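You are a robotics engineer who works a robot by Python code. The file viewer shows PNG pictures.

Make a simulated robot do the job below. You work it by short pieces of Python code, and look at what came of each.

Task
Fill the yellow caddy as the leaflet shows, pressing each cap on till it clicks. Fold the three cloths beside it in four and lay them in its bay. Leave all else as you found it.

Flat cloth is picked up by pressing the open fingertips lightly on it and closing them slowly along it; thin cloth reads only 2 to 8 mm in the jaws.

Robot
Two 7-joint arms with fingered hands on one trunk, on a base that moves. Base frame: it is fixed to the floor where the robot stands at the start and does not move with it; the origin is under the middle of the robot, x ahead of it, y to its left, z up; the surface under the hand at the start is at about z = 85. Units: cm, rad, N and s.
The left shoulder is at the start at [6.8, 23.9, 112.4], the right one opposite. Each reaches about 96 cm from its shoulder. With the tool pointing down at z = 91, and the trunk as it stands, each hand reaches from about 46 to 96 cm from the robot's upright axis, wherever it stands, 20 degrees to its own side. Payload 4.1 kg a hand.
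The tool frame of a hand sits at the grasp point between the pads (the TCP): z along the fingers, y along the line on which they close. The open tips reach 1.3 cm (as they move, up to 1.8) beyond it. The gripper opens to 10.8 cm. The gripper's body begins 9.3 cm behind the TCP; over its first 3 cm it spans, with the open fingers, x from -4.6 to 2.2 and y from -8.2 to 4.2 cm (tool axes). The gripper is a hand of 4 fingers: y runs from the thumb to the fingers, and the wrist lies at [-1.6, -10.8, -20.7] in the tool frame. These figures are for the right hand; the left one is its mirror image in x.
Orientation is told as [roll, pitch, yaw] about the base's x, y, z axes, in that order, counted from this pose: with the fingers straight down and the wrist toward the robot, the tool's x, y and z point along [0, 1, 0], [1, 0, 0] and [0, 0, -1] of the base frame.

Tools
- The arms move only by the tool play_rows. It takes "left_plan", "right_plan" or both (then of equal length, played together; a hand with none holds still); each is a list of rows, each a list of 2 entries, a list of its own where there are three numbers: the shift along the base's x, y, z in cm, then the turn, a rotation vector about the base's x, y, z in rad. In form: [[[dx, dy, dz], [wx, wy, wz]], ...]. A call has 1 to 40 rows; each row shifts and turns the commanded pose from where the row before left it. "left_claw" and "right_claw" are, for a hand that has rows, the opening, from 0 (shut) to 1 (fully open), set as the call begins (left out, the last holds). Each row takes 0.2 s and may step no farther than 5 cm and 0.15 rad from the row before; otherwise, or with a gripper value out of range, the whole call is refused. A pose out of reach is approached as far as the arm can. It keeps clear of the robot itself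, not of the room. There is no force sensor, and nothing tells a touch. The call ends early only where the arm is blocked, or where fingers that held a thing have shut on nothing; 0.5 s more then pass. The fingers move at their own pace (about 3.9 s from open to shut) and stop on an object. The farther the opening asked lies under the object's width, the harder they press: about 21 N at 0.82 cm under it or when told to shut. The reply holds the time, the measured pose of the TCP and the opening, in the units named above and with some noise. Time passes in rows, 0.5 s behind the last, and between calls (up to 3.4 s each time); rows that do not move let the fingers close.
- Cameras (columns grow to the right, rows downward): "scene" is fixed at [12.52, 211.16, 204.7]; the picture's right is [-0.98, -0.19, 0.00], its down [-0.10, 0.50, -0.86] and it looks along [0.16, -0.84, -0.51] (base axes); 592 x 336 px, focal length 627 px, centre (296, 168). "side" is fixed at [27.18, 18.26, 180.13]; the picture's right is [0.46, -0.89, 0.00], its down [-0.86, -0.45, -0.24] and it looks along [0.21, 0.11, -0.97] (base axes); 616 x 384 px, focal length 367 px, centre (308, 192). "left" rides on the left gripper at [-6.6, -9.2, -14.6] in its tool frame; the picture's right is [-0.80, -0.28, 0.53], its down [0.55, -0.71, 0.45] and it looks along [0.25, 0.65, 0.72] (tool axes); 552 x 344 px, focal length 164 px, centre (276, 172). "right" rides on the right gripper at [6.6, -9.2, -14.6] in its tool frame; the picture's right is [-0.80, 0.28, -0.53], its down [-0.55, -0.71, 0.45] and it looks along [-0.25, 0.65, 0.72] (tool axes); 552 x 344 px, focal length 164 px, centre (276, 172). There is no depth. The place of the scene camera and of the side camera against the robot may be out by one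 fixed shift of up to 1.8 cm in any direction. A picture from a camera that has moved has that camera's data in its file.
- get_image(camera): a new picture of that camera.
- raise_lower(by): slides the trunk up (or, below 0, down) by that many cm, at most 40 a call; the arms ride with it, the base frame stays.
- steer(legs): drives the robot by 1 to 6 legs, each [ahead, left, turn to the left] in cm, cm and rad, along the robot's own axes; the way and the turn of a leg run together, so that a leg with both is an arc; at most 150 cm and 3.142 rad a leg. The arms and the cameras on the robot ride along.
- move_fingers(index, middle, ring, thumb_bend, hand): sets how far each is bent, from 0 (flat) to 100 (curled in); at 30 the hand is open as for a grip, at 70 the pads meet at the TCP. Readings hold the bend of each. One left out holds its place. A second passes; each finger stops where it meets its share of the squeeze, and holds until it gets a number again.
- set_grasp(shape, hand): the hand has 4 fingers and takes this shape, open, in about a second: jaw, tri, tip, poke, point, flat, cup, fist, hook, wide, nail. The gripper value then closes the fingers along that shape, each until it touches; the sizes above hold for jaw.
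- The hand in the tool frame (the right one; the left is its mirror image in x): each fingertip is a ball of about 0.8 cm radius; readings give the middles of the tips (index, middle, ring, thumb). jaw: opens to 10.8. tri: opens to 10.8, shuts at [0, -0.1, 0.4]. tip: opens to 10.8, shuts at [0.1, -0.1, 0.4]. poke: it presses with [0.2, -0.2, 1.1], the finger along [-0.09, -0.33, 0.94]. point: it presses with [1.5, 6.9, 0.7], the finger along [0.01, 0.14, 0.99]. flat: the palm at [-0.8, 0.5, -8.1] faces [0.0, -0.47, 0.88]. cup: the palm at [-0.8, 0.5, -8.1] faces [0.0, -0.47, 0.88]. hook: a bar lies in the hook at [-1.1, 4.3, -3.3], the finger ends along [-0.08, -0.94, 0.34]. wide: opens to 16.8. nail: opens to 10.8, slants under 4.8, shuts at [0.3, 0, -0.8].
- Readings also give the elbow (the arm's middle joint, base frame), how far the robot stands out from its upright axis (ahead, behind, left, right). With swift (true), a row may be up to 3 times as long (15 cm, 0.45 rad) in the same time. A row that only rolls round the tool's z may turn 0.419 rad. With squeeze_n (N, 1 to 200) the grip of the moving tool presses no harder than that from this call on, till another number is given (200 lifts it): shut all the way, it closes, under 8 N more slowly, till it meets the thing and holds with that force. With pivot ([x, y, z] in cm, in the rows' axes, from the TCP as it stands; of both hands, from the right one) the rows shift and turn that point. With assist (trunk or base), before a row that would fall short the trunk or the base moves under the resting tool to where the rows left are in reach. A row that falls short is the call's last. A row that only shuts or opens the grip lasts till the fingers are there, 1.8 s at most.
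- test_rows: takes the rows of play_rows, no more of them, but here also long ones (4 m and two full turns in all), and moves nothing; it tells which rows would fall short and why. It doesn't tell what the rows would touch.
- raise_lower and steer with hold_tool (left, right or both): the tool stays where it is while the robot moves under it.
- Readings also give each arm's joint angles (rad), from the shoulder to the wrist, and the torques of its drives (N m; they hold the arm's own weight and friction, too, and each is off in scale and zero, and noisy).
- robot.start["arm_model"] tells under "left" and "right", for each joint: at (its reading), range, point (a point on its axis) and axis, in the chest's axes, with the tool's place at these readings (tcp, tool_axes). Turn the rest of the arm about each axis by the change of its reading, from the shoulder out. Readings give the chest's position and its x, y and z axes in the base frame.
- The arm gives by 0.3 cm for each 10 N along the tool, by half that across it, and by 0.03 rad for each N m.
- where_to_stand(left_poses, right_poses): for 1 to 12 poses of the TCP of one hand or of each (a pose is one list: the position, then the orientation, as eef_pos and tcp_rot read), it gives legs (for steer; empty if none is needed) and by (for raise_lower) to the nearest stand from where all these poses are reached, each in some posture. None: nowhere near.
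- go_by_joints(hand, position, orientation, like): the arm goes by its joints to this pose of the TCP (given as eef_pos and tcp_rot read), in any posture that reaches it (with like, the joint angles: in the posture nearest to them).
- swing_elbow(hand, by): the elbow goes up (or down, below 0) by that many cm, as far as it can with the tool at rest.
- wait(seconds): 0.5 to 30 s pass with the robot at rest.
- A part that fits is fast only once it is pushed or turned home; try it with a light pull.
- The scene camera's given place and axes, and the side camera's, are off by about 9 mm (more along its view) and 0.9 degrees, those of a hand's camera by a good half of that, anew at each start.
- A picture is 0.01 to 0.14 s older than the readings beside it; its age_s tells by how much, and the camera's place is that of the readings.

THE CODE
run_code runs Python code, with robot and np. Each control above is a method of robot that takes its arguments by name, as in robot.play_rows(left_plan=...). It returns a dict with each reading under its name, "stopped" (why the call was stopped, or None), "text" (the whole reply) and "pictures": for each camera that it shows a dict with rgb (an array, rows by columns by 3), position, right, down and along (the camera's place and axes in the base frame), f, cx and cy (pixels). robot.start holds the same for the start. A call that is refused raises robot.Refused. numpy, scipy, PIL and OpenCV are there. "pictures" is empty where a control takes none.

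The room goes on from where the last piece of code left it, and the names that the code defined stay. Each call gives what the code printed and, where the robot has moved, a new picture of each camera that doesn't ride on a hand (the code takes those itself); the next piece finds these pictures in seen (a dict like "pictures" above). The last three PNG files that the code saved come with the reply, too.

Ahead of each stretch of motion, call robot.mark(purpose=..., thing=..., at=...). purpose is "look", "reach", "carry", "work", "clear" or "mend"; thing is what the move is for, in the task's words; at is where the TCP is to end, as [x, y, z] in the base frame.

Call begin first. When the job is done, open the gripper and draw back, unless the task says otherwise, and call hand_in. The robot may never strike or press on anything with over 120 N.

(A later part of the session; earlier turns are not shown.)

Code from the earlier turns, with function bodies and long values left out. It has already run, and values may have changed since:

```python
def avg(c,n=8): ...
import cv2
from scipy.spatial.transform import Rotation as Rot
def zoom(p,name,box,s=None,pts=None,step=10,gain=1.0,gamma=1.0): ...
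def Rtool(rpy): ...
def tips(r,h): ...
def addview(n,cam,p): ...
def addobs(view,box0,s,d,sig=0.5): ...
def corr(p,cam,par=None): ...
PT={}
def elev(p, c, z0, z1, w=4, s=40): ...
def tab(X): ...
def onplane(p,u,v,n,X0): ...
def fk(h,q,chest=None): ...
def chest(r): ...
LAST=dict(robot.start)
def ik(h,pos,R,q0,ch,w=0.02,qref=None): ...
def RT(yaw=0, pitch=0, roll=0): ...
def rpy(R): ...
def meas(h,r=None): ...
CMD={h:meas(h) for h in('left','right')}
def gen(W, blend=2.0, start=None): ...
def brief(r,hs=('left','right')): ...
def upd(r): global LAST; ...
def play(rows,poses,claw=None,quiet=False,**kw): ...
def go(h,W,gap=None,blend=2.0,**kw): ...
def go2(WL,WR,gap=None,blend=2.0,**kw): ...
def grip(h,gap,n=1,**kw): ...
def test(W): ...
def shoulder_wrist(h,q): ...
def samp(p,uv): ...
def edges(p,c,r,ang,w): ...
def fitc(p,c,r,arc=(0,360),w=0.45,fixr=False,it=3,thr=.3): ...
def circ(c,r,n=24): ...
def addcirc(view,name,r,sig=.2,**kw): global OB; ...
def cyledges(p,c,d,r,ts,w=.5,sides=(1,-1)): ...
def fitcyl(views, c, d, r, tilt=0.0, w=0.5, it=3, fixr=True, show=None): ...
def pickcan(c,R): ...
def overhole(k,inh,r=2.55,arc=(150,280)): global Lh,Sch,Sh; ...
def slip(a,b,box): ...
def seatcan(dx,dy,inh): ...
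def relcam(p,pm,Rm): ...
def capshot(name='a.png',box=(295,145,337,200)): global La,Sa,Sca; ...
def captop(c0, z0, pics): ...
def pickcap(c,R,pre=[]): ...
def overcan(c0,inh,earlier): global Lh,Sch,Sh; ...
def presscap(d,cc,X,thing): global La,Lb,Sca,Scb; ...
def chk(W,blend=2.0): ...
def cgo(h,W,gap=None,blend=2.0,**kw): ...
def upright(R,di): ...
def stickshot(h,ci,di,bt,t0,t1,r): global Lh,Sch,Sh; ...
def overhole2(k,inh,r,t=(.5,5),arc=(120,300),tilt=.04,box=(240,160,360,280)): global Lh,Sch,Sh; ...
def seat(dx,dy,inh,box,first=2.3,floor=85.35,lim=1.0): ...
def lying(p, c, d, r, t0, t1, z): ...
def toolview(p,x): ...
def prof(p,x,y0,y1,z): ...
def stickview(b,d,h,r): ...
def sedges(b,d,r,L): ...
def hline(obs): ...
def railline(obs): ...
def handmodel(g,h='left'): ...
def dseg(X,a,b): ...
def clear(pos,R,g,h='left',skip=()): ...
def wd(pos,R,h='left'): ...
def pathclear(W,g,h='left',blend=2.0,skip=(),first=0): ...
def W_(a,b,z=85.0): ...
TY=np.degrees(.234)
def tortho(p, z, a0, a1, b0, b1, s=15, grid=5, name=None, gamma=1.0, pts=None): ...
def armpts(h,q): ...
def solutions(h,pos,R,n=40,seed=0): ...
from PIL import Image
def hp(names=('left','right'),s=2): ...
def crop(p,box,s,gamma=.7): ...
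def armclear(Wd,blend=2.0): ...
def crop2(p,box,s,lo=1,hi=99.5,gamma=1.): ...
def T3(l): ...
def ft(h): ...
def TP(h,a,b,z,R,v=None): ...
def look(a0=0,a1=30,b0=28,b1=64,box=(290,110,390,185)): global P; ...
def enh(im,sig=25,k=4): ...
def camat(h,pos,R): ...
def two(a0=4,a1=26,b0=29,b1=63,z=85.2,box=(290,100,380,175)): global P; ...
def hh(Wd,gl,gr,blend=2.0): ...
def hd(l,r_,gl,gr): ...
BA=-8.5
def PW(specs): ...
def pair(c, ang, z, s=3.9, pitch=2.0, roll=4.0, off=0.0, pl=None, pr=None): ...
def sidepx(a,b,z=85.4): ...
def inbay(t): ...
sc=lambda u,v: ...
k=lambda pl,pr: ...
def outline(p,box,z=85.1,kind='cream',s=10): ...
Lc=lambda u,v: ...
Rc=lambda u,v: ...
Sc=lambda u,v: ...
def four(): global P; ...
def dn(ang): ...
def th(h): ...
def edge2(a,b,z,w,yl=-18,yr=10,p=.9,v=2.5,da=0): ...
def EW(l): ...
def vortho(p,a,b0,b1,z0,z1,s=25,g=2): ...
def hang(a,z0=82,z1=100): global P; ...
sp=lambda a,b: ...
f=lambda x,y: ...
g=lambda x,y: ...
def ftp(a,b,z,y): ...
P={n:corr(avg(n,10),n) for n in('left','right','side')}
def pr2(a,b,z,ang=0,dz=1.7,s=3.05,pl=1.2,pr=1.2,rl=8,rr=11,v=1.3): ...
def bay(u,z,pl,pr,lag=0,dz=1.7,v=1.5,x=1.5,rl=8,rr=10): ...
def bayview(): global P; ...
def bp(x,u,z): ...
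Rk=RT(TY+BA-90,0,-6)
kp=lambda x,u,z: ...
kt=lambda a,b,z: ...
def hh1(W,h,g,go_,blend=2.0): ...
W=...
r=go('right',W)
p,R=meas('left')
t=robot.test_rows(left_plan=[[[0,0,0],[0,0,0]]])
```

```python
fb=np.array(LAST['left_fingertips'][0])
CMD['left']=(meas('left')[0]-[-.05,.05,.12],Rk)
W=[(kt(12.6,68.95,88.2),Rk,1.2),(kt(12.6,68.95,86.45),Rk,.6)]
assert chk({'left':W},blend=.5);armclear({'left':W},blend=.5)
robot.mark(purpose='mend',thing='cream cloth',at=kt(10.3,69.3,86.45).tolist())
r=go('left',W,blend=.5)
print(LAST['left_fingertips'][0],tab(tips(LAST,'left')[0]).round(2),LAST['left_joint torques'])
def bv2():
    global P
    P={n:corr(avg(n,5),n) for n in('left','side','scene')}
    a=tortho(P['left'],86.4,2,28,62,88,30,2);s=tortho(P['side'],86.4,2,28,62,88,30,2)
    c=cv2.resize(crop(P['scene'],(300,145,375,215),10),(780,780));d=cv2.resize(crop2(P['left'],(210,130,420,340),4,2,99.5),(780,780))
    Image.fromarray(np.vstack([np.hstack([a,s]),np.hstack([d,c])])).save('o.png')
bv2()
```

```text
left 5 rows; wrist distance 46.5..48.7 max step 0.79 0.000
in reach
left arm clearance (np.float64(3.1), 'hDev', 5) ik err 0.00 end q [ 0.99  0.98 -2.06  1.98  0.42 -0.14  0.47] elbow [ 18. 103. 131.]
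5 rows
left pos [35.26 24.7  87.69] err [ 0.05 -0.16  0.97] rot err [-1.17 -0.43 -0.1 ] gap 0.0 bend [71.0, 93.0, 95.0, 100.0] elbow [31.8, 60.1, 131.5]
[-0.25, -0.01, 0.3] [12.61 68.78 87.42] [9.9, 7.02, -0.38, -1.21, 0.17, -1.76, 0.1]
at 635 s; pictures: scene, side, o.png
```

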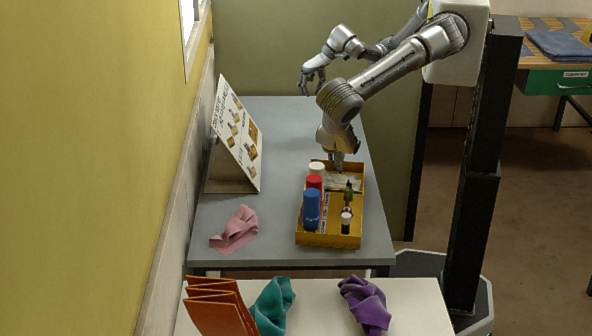

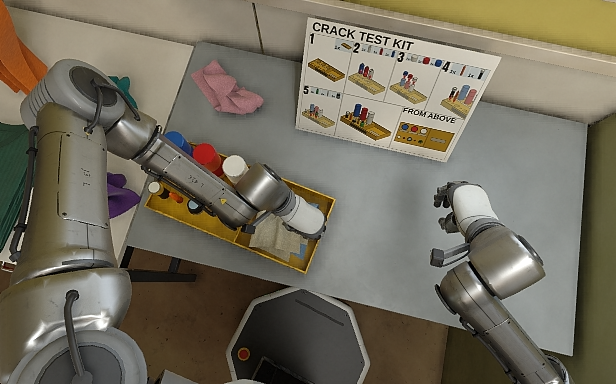

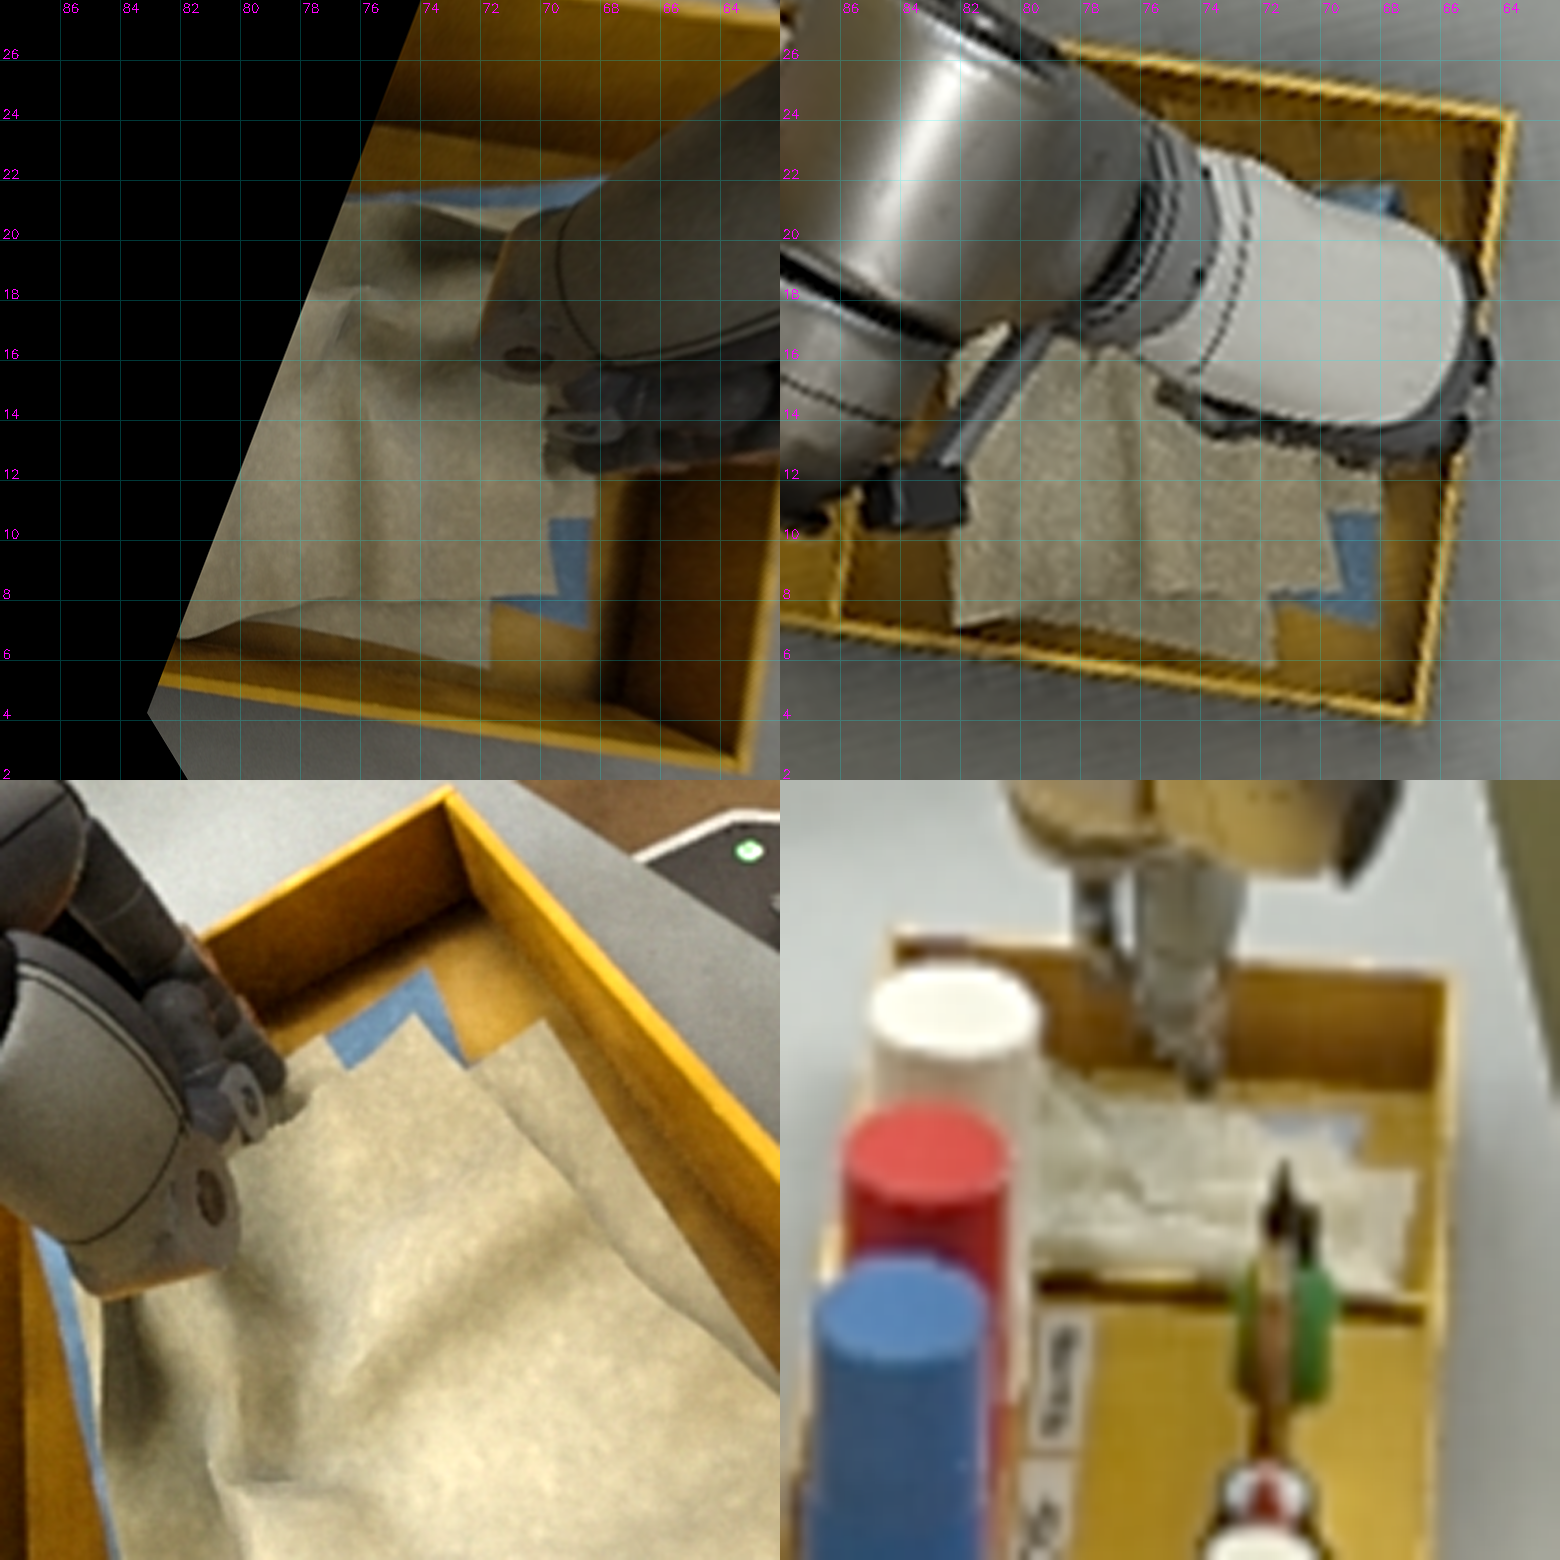

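```python
Rk2=RT(TY+BA-15,0,0)
kt2=lambda a,b,z,R=Rk2: W_(a,b,z)-R@fb
Rm=RT(TY+BA-50,0,-3)
W=[(kt(12.6,69.2,88.6),Rk,1.5),(kt2(12.6,69.6,89.8,Rm),Rm,1.5),(kt2(12.6,69.0,88.6),Rk2,1.5),(kt2(12.6,68.95,86.6),Rk2,.6)]
assert chk({'left':W},blend=.5);armclear({'left':W},blend=.5)
robot.mark(purpose='mend',thing='cream cloth',at=kt2(10.3,69.3,86.6).tolist())
r=go('left',W,blend=.5)
print(LAST['left_fingertips'][0],tab(tips(LAST,'left')[0]).round(2),LAST['left_joint torques'])
bv2()
```

```text
left 17 rows; wrist distance 38.8..48.8 max step 1.14 0.114
in reach
left arm clearance (np.float64(3.1), 'hDev', 0) ik err 0.00 end q [ 0.17  0.81 -1.32  2.12 -0.3  -1.17  1.39] elbow [ -2. 108. 114.]
17 rows
left pos [34.88 25.21 86.98] err [-0.1   0.12  0.08] rot err [-0.26  0.16 -0.22] gap 0.0 bend [71.0, 93.0, 95.0, 100.0] elbow [11.1, 59.2, 113.4]
[-0.25, -0.01, 0.3] [12.53 69.09 86.68] [7.21, 6.91, 3.68, 7.63, -1.29, 0.34, 0.1]
at 639 s; pictures: scene, side, o.png
```

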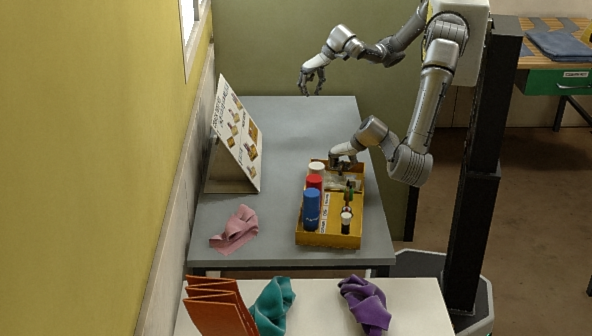

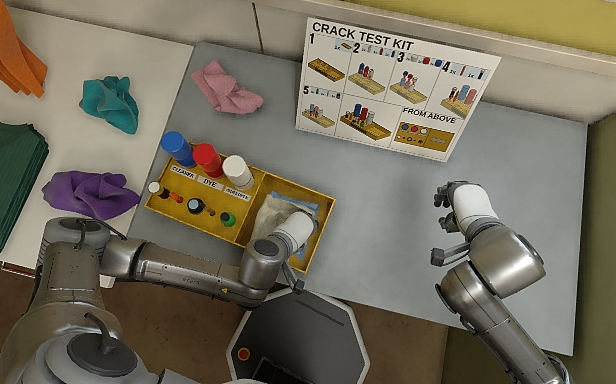

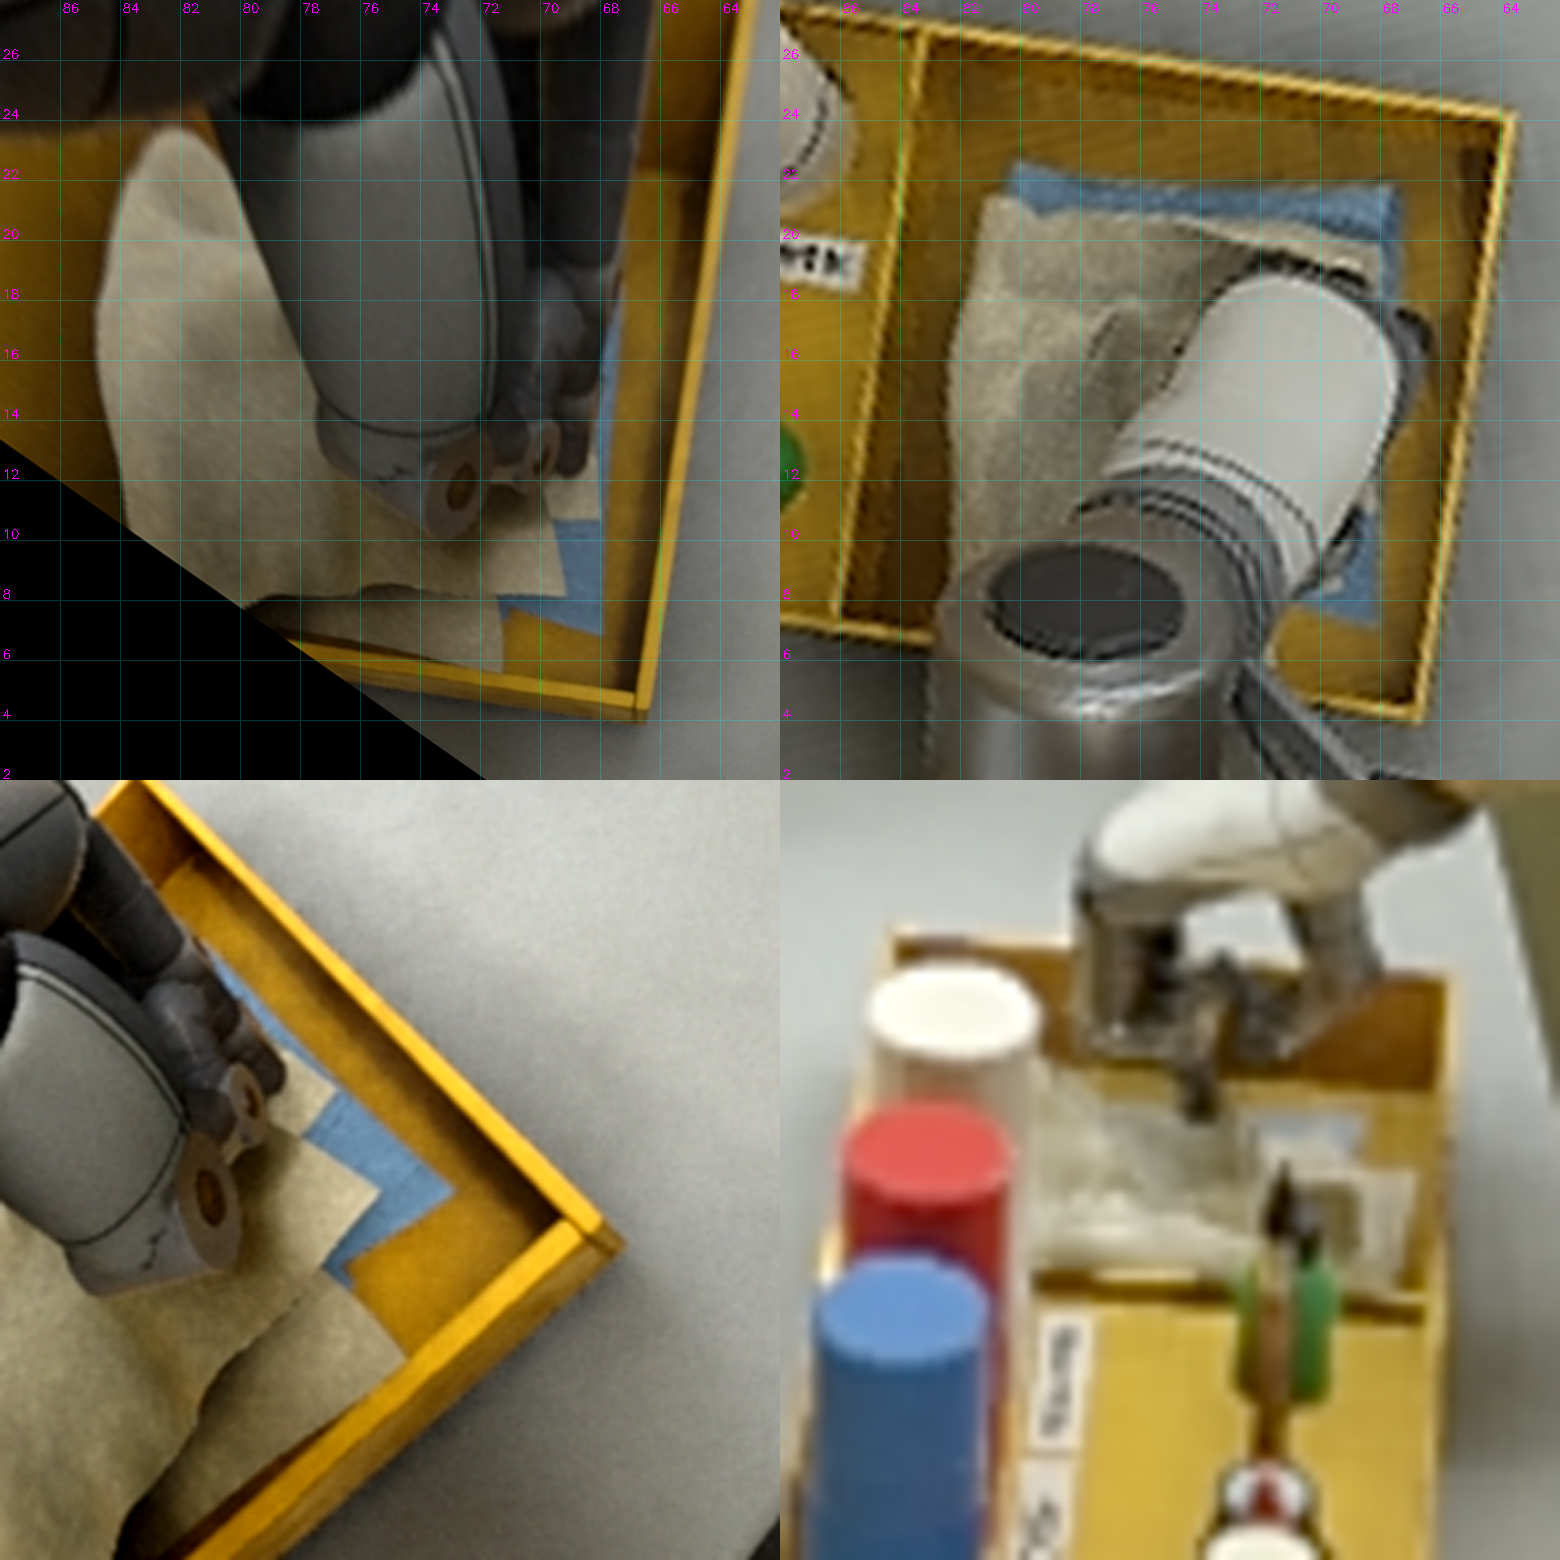

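```python
Rk3=RT(TY+BA-15,-5,0)
W=[(kt2(12.6,68.95,86.25),Rk2,.4),(kt2(11.2,69.15,86.25,Rk3),Rk3,.4)]
assert chk({'left':W},blend=.15)
r=go('left',W,blend=.15)
print(LAST['left_fingertips'][0],tab(tips(LAST,'left')[0]).round(2),LAST['left_joint torques'])
bv2()
```

```text
left 5 rows; wrist distance 40.4..40.8 max step 0.36 0.023
in reach
5 rows
left pos [33.68 25.08 86.8 ] err [0.08 0.13 0.25] rot err [-0.15 -0.16 -0.1 ] gap 0.0 bend [72.0, 93.0, 95.0, 100.0] elbow [11.8, 58.9, 113.4]
[-0.32, -0.05, 0.3] [11.24 69.21 86.51] [5.13, 6.25, 1.21, 5.76, -0.34, 0.11, 0.04]
at 640 s; pictures: scene, side, o.png
```

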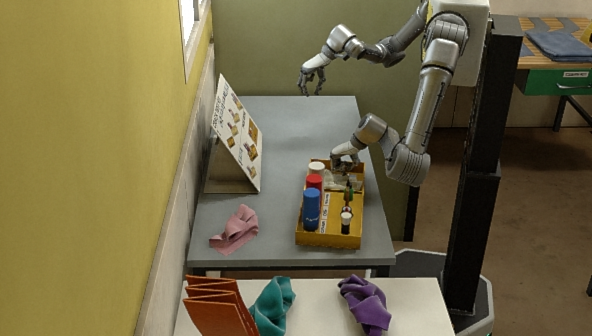

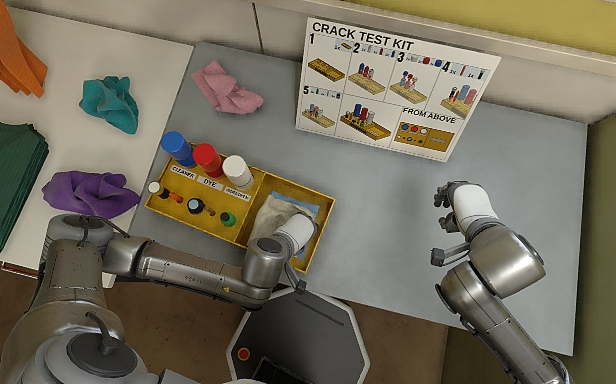

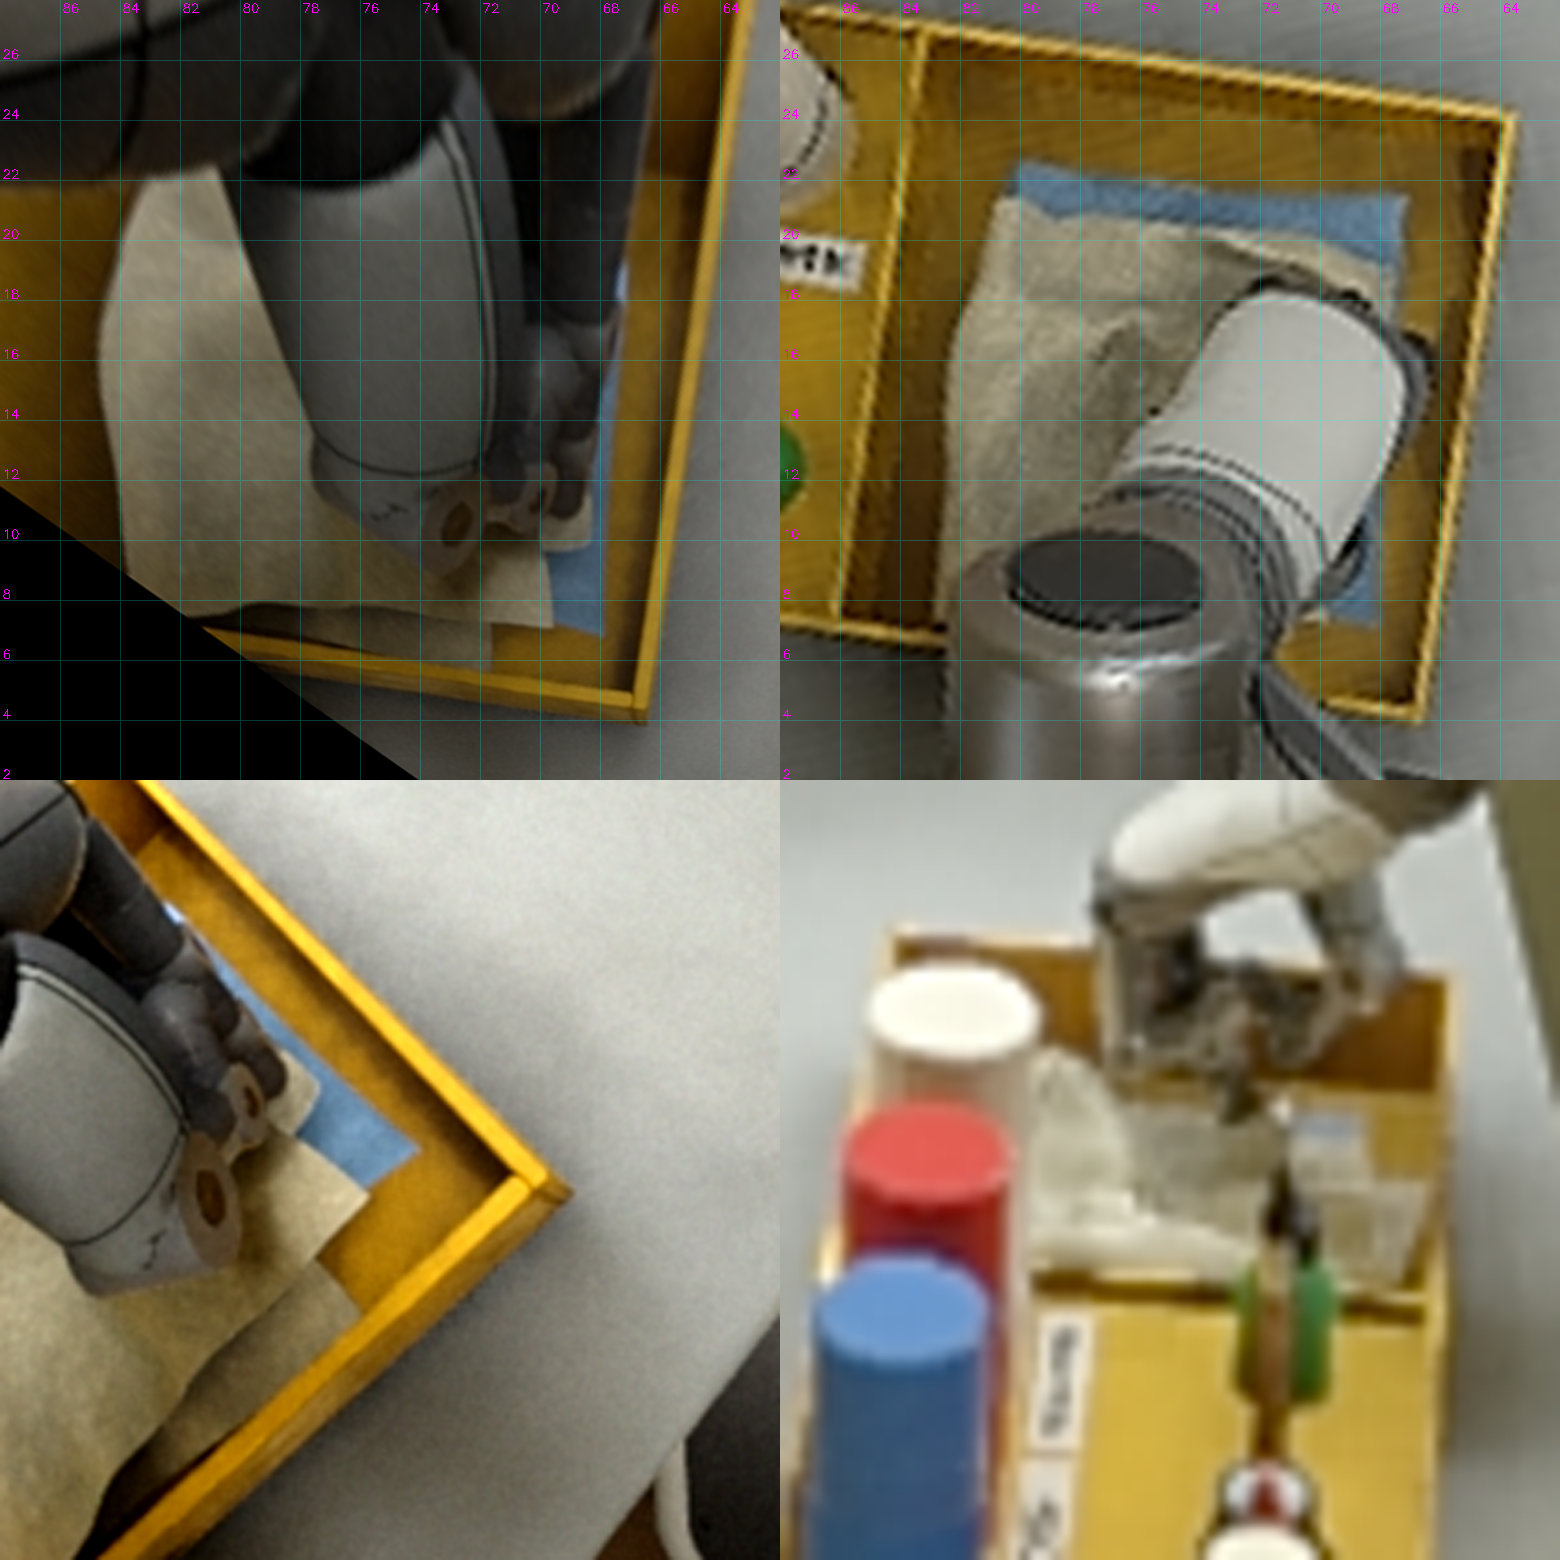

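```python
Rk4=RT(TY+BA-15,-12,0)
W=[(kt2(9.9,69.9,86.3,Rk4),Rk4,.4)]
assert chk({'left':W},blend=.15)
r=go('left',W,blend=.15)
print(tab(tips(LAST,'left')[0]).round(2),LAST['left_joint torques'])
W=[(kt2(9.9,69.9,88.5,Rk4),Rk4,1),(W_(13,71,100),RT(TY-10,0,0),3)]
assert chk({'left':W},blend=1);armclear({'left':W},blend=1)
robot.mark(purpose='clear',thing='cream cloth',at=W[-1][0].tolist())
r=go('left',W,blend=1)
bv2()
```

```text
left 4 rows; wrist distance 40.2..40.4 max step 0.38 0.032
in reach
4 rows
left pos [32.24 25.43 86.91] err [0.04 0.06 0.32] rot err [-0.28  0.02  0.07] gap 0.0 bend [70.0, 93.0, 95.0, 100.0] elbow [13.3, 59.2, 114.0]
[10.14 69.93 86.53] [5.7, 7.98, 1.92, 4.83, -0.15, -0.42, 0.05]
left 8 rows; wrist distance 29.7..40.2 max step 2.60 0.071
in reach
left arm clearance (np.float64(10.9), 'hBrush', 0) ik err 0.00 end q [ 0.2   0.82 -1.2   2.49 -0.19 -1.66  1.41] elbow [ -1. 107. 114.]
8 rows
left pos [ 34.76  27.09 100.07] err [-0.08  0.16  0.07] rot err [-0.29  0.1  -0.03] gap 0.0 bend [71.0, 93.0, 95.0, 100.0] elbow [13.4, 59.6, 114.5]
at 644 s; pictures: scene, side, o.png
```

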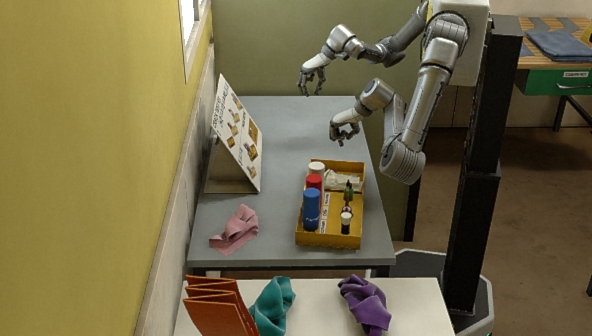

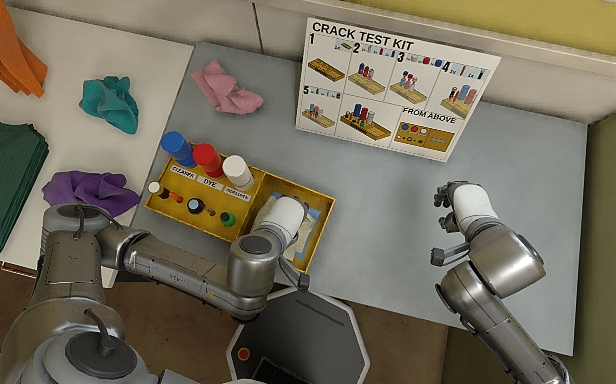

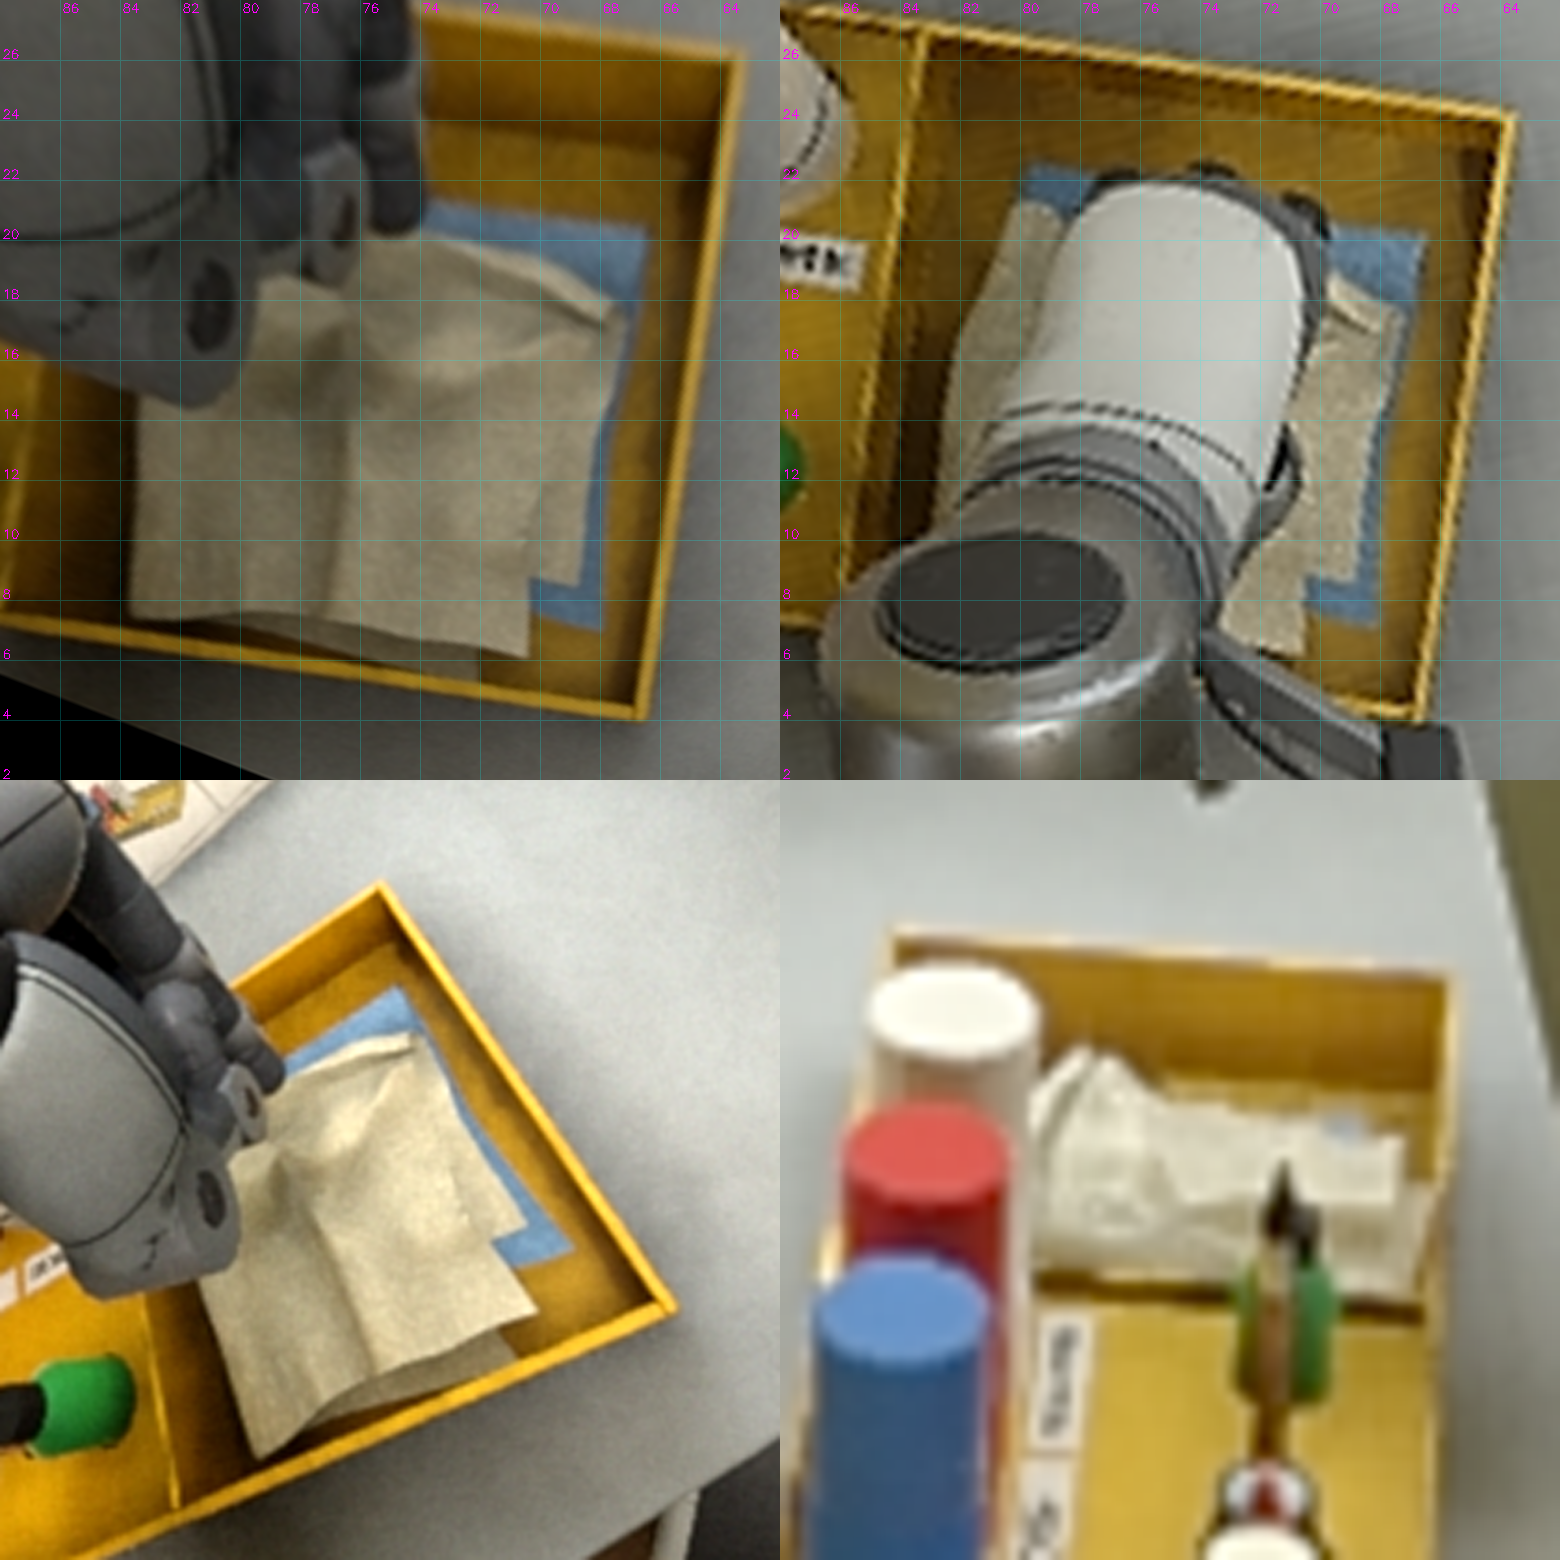

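```python
P={n:corr(avg(n,12),n) for n in('side','scene')}
a=crop2(P['side'],(180,48,275,128),10,1,99.5);b=crop2(P['scene'],(195,192,275,262),11,1,99.5)
Image.fromarray(np.hstack([a,cv2.resize(b,(int(b.shape[1]*a.shape[0]/b.shape[0]),a.shape[0]))])).save('o.png')
a=tortho(P['side'],85.5,34,64,84,116,30,2);b=tortho(P['scene'],85.5,34,64,84,116,30,2)
Image.fromarray(np.hstack([a,b])).save('z.png')
```

```text
at 644 s; pictures: o.png, z.png
```

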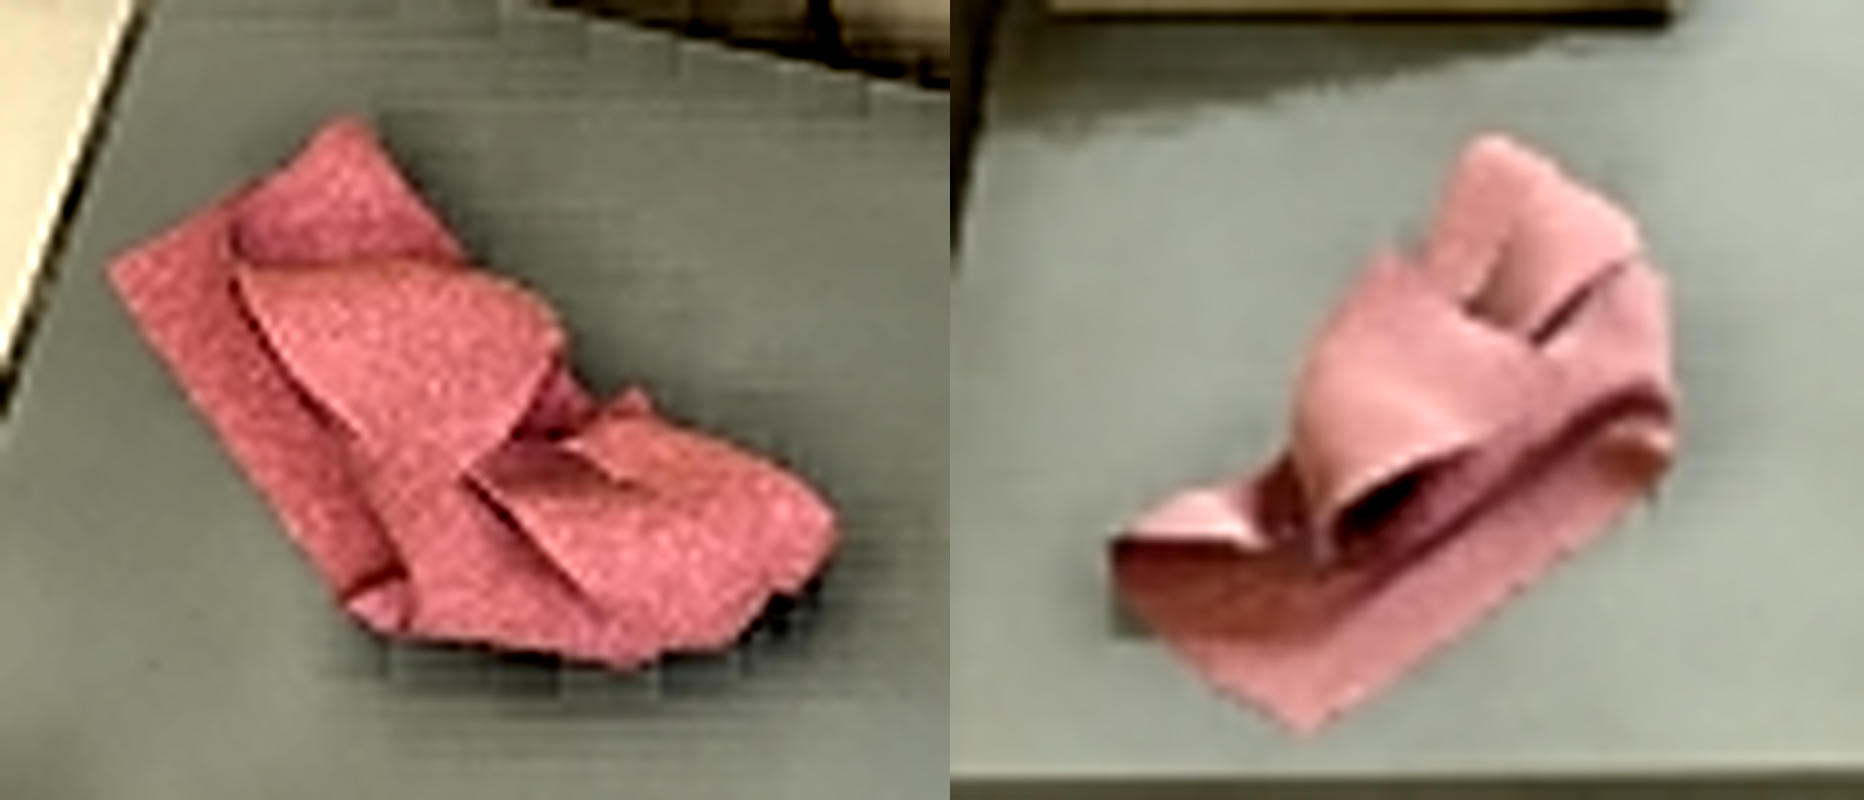

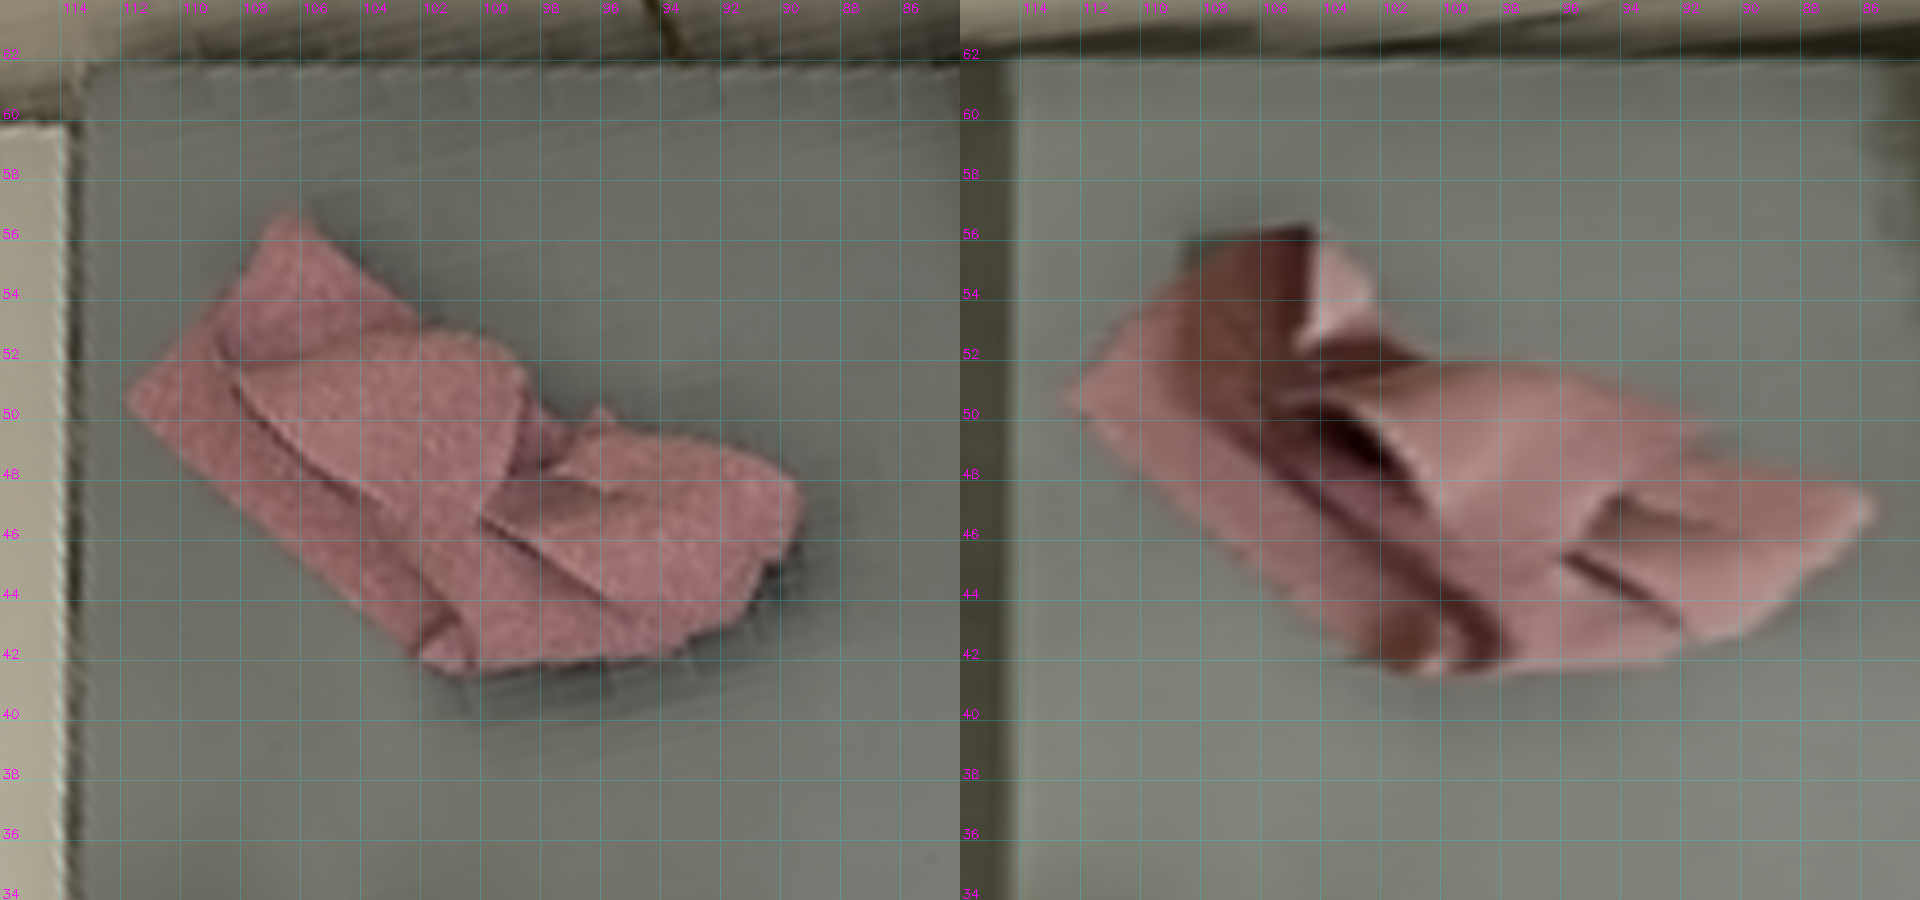

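```python
print({k_:tab(PT[k_]).round(1).tolist() for k_ in('hCle','hDye','hDev','hBrush','hTorch')})
for y in (50,25,5,-20):
    R=RT(TY+y,.9,0);e=W_(49.6,108.6,86.0)
    W=[(W_(22,73,108),RT(TY,0,0),3.5),(W_(37,86,111),RT(TY+y/2,0,0),3.5),(W_(48,106,101),R,3),(e,R,1.5)]
    print('yaw',y,wd(e,R));pathclear(W,3.5,'left');chk({'left':W});armclear({'left':W})
```

```text
{'hCle': [25.3, 102.8, 89.0], 'hDye': [24.2, 95.2, 88.9], 'hDev': [23.0, 87.6, 88.9], 'hBrush': [12.9, 92.9, 89.0], 'hTorch': [14.9, 106.2, 88.9]}
yaw 50 68.9
least clearance ((np.float64(8.13), 'rail'), 19)
left 30 rows; wrist distance 29.6..68.9 max step 3.47 0.075
in reach
left arm clearance (np.float64(3.1), 'hCle', 30) ik err 0.00 end q [ 0.43  0.61 -0.29  0.89  0.06 -1.02  1.32] elbow [  8.  99. 114.]
yaw 25 68.2
least clearance ((np.float64(6.22), 'hCle'), 30)
left 30 rows; wrist distance 29.6..68.2 max step 3.47 0.050
in reach
left arm clearance (np.float64(2.5), 'hCle', 30) ik err 0.00 end q [ 0.35  0.66 -0.23  0.99  0.26 -0.8   0.82] elbow [  6. 102. 114.]
yaw 5 69.2
least clearance ((np.float64(6.94), 'hCle'), 30)
left 30 rows; wrist distance 29.6..69.2 max step 3.47 0.050
in reach
left arm clearance (np.float64(3.5), 'hCle', 30) ik err 0.00 end q [ 0.34  0.72 -0.22  0.99  0.61 -0.69  0.29] elbow [  6. 104. 115.]
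yaw -20 72.0
least clearance ((np.float64(7.16), 'rail'), 19)
left 30 rows; wrist distance 29.6..72.0 max step 3.47 0.050
in reach
left arm clearance (np.float64(5.8), 'hCle', 30) ik err 0.00 end q [ 0.44  0.77 -0.19  0.82  1.18 -0.75 -0.58] elbow [  9. 104. 118.]
at 644 s; pictures: scene, side
```

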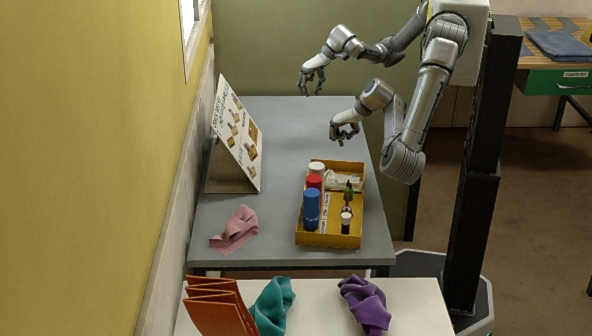

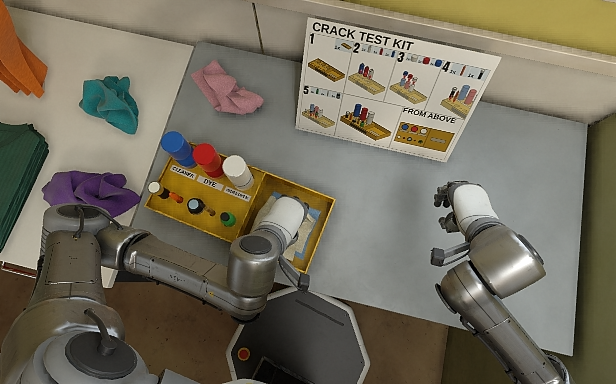

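```python
R=RT(TY+15,.9,0)
W=[(W_(24,73,106),RT(TY-3,0,0),3.5),(W_(37,86,110),RT(TY+5,0,0),3.5),(W_(48.5,106.5,98),R,3)]
pathclear(W,10.8,'left');assert chk({'left':W});armclear({'left':W})
robot.mark(purpose='reach',thing='pink cloth',at=W_(49.6,108.6,86).tolist())
upd(robot.set_grasp(shape='tri',hand='left'))
r=go('left',W,gap=3.5)
P={n:corr(avg(n,6),n) for n in('left',)}
a=crop2(P['left'],(230,110,500,344),4,1,99.5);b=tortho(P['left'],85.2,38,60,90,116,936/22,2)
Image.fromarray(a).save('o.png');Image.fromarray(b).save('z.png');PA=P['left']
```

```text
least clearance ((np.float64(5.58), 'rail'), 20)
left 20 rows; wrist distance 29.7..61.4 max step 3.46 0.033
in reach
left arm clearance (np.float64(13.3), 'hCle', 20) ik err 0.00 end q [ 0.33  1.09 -0.58  1.46  0.57 -0.88  1.02] elbow [  5. 113. 125.]
20 rows
left pos [61.13 69.82 98.05] err [-0.01  0.13  0.05] rot err [-0.05  0.09 -0.22] gap 3.4 bend [57.0, 57.0, 95.0, 58.0] elbow [16.8, 66.7, 125.8]
at 650 s; pictures: scene, side, o.png, z.png
```

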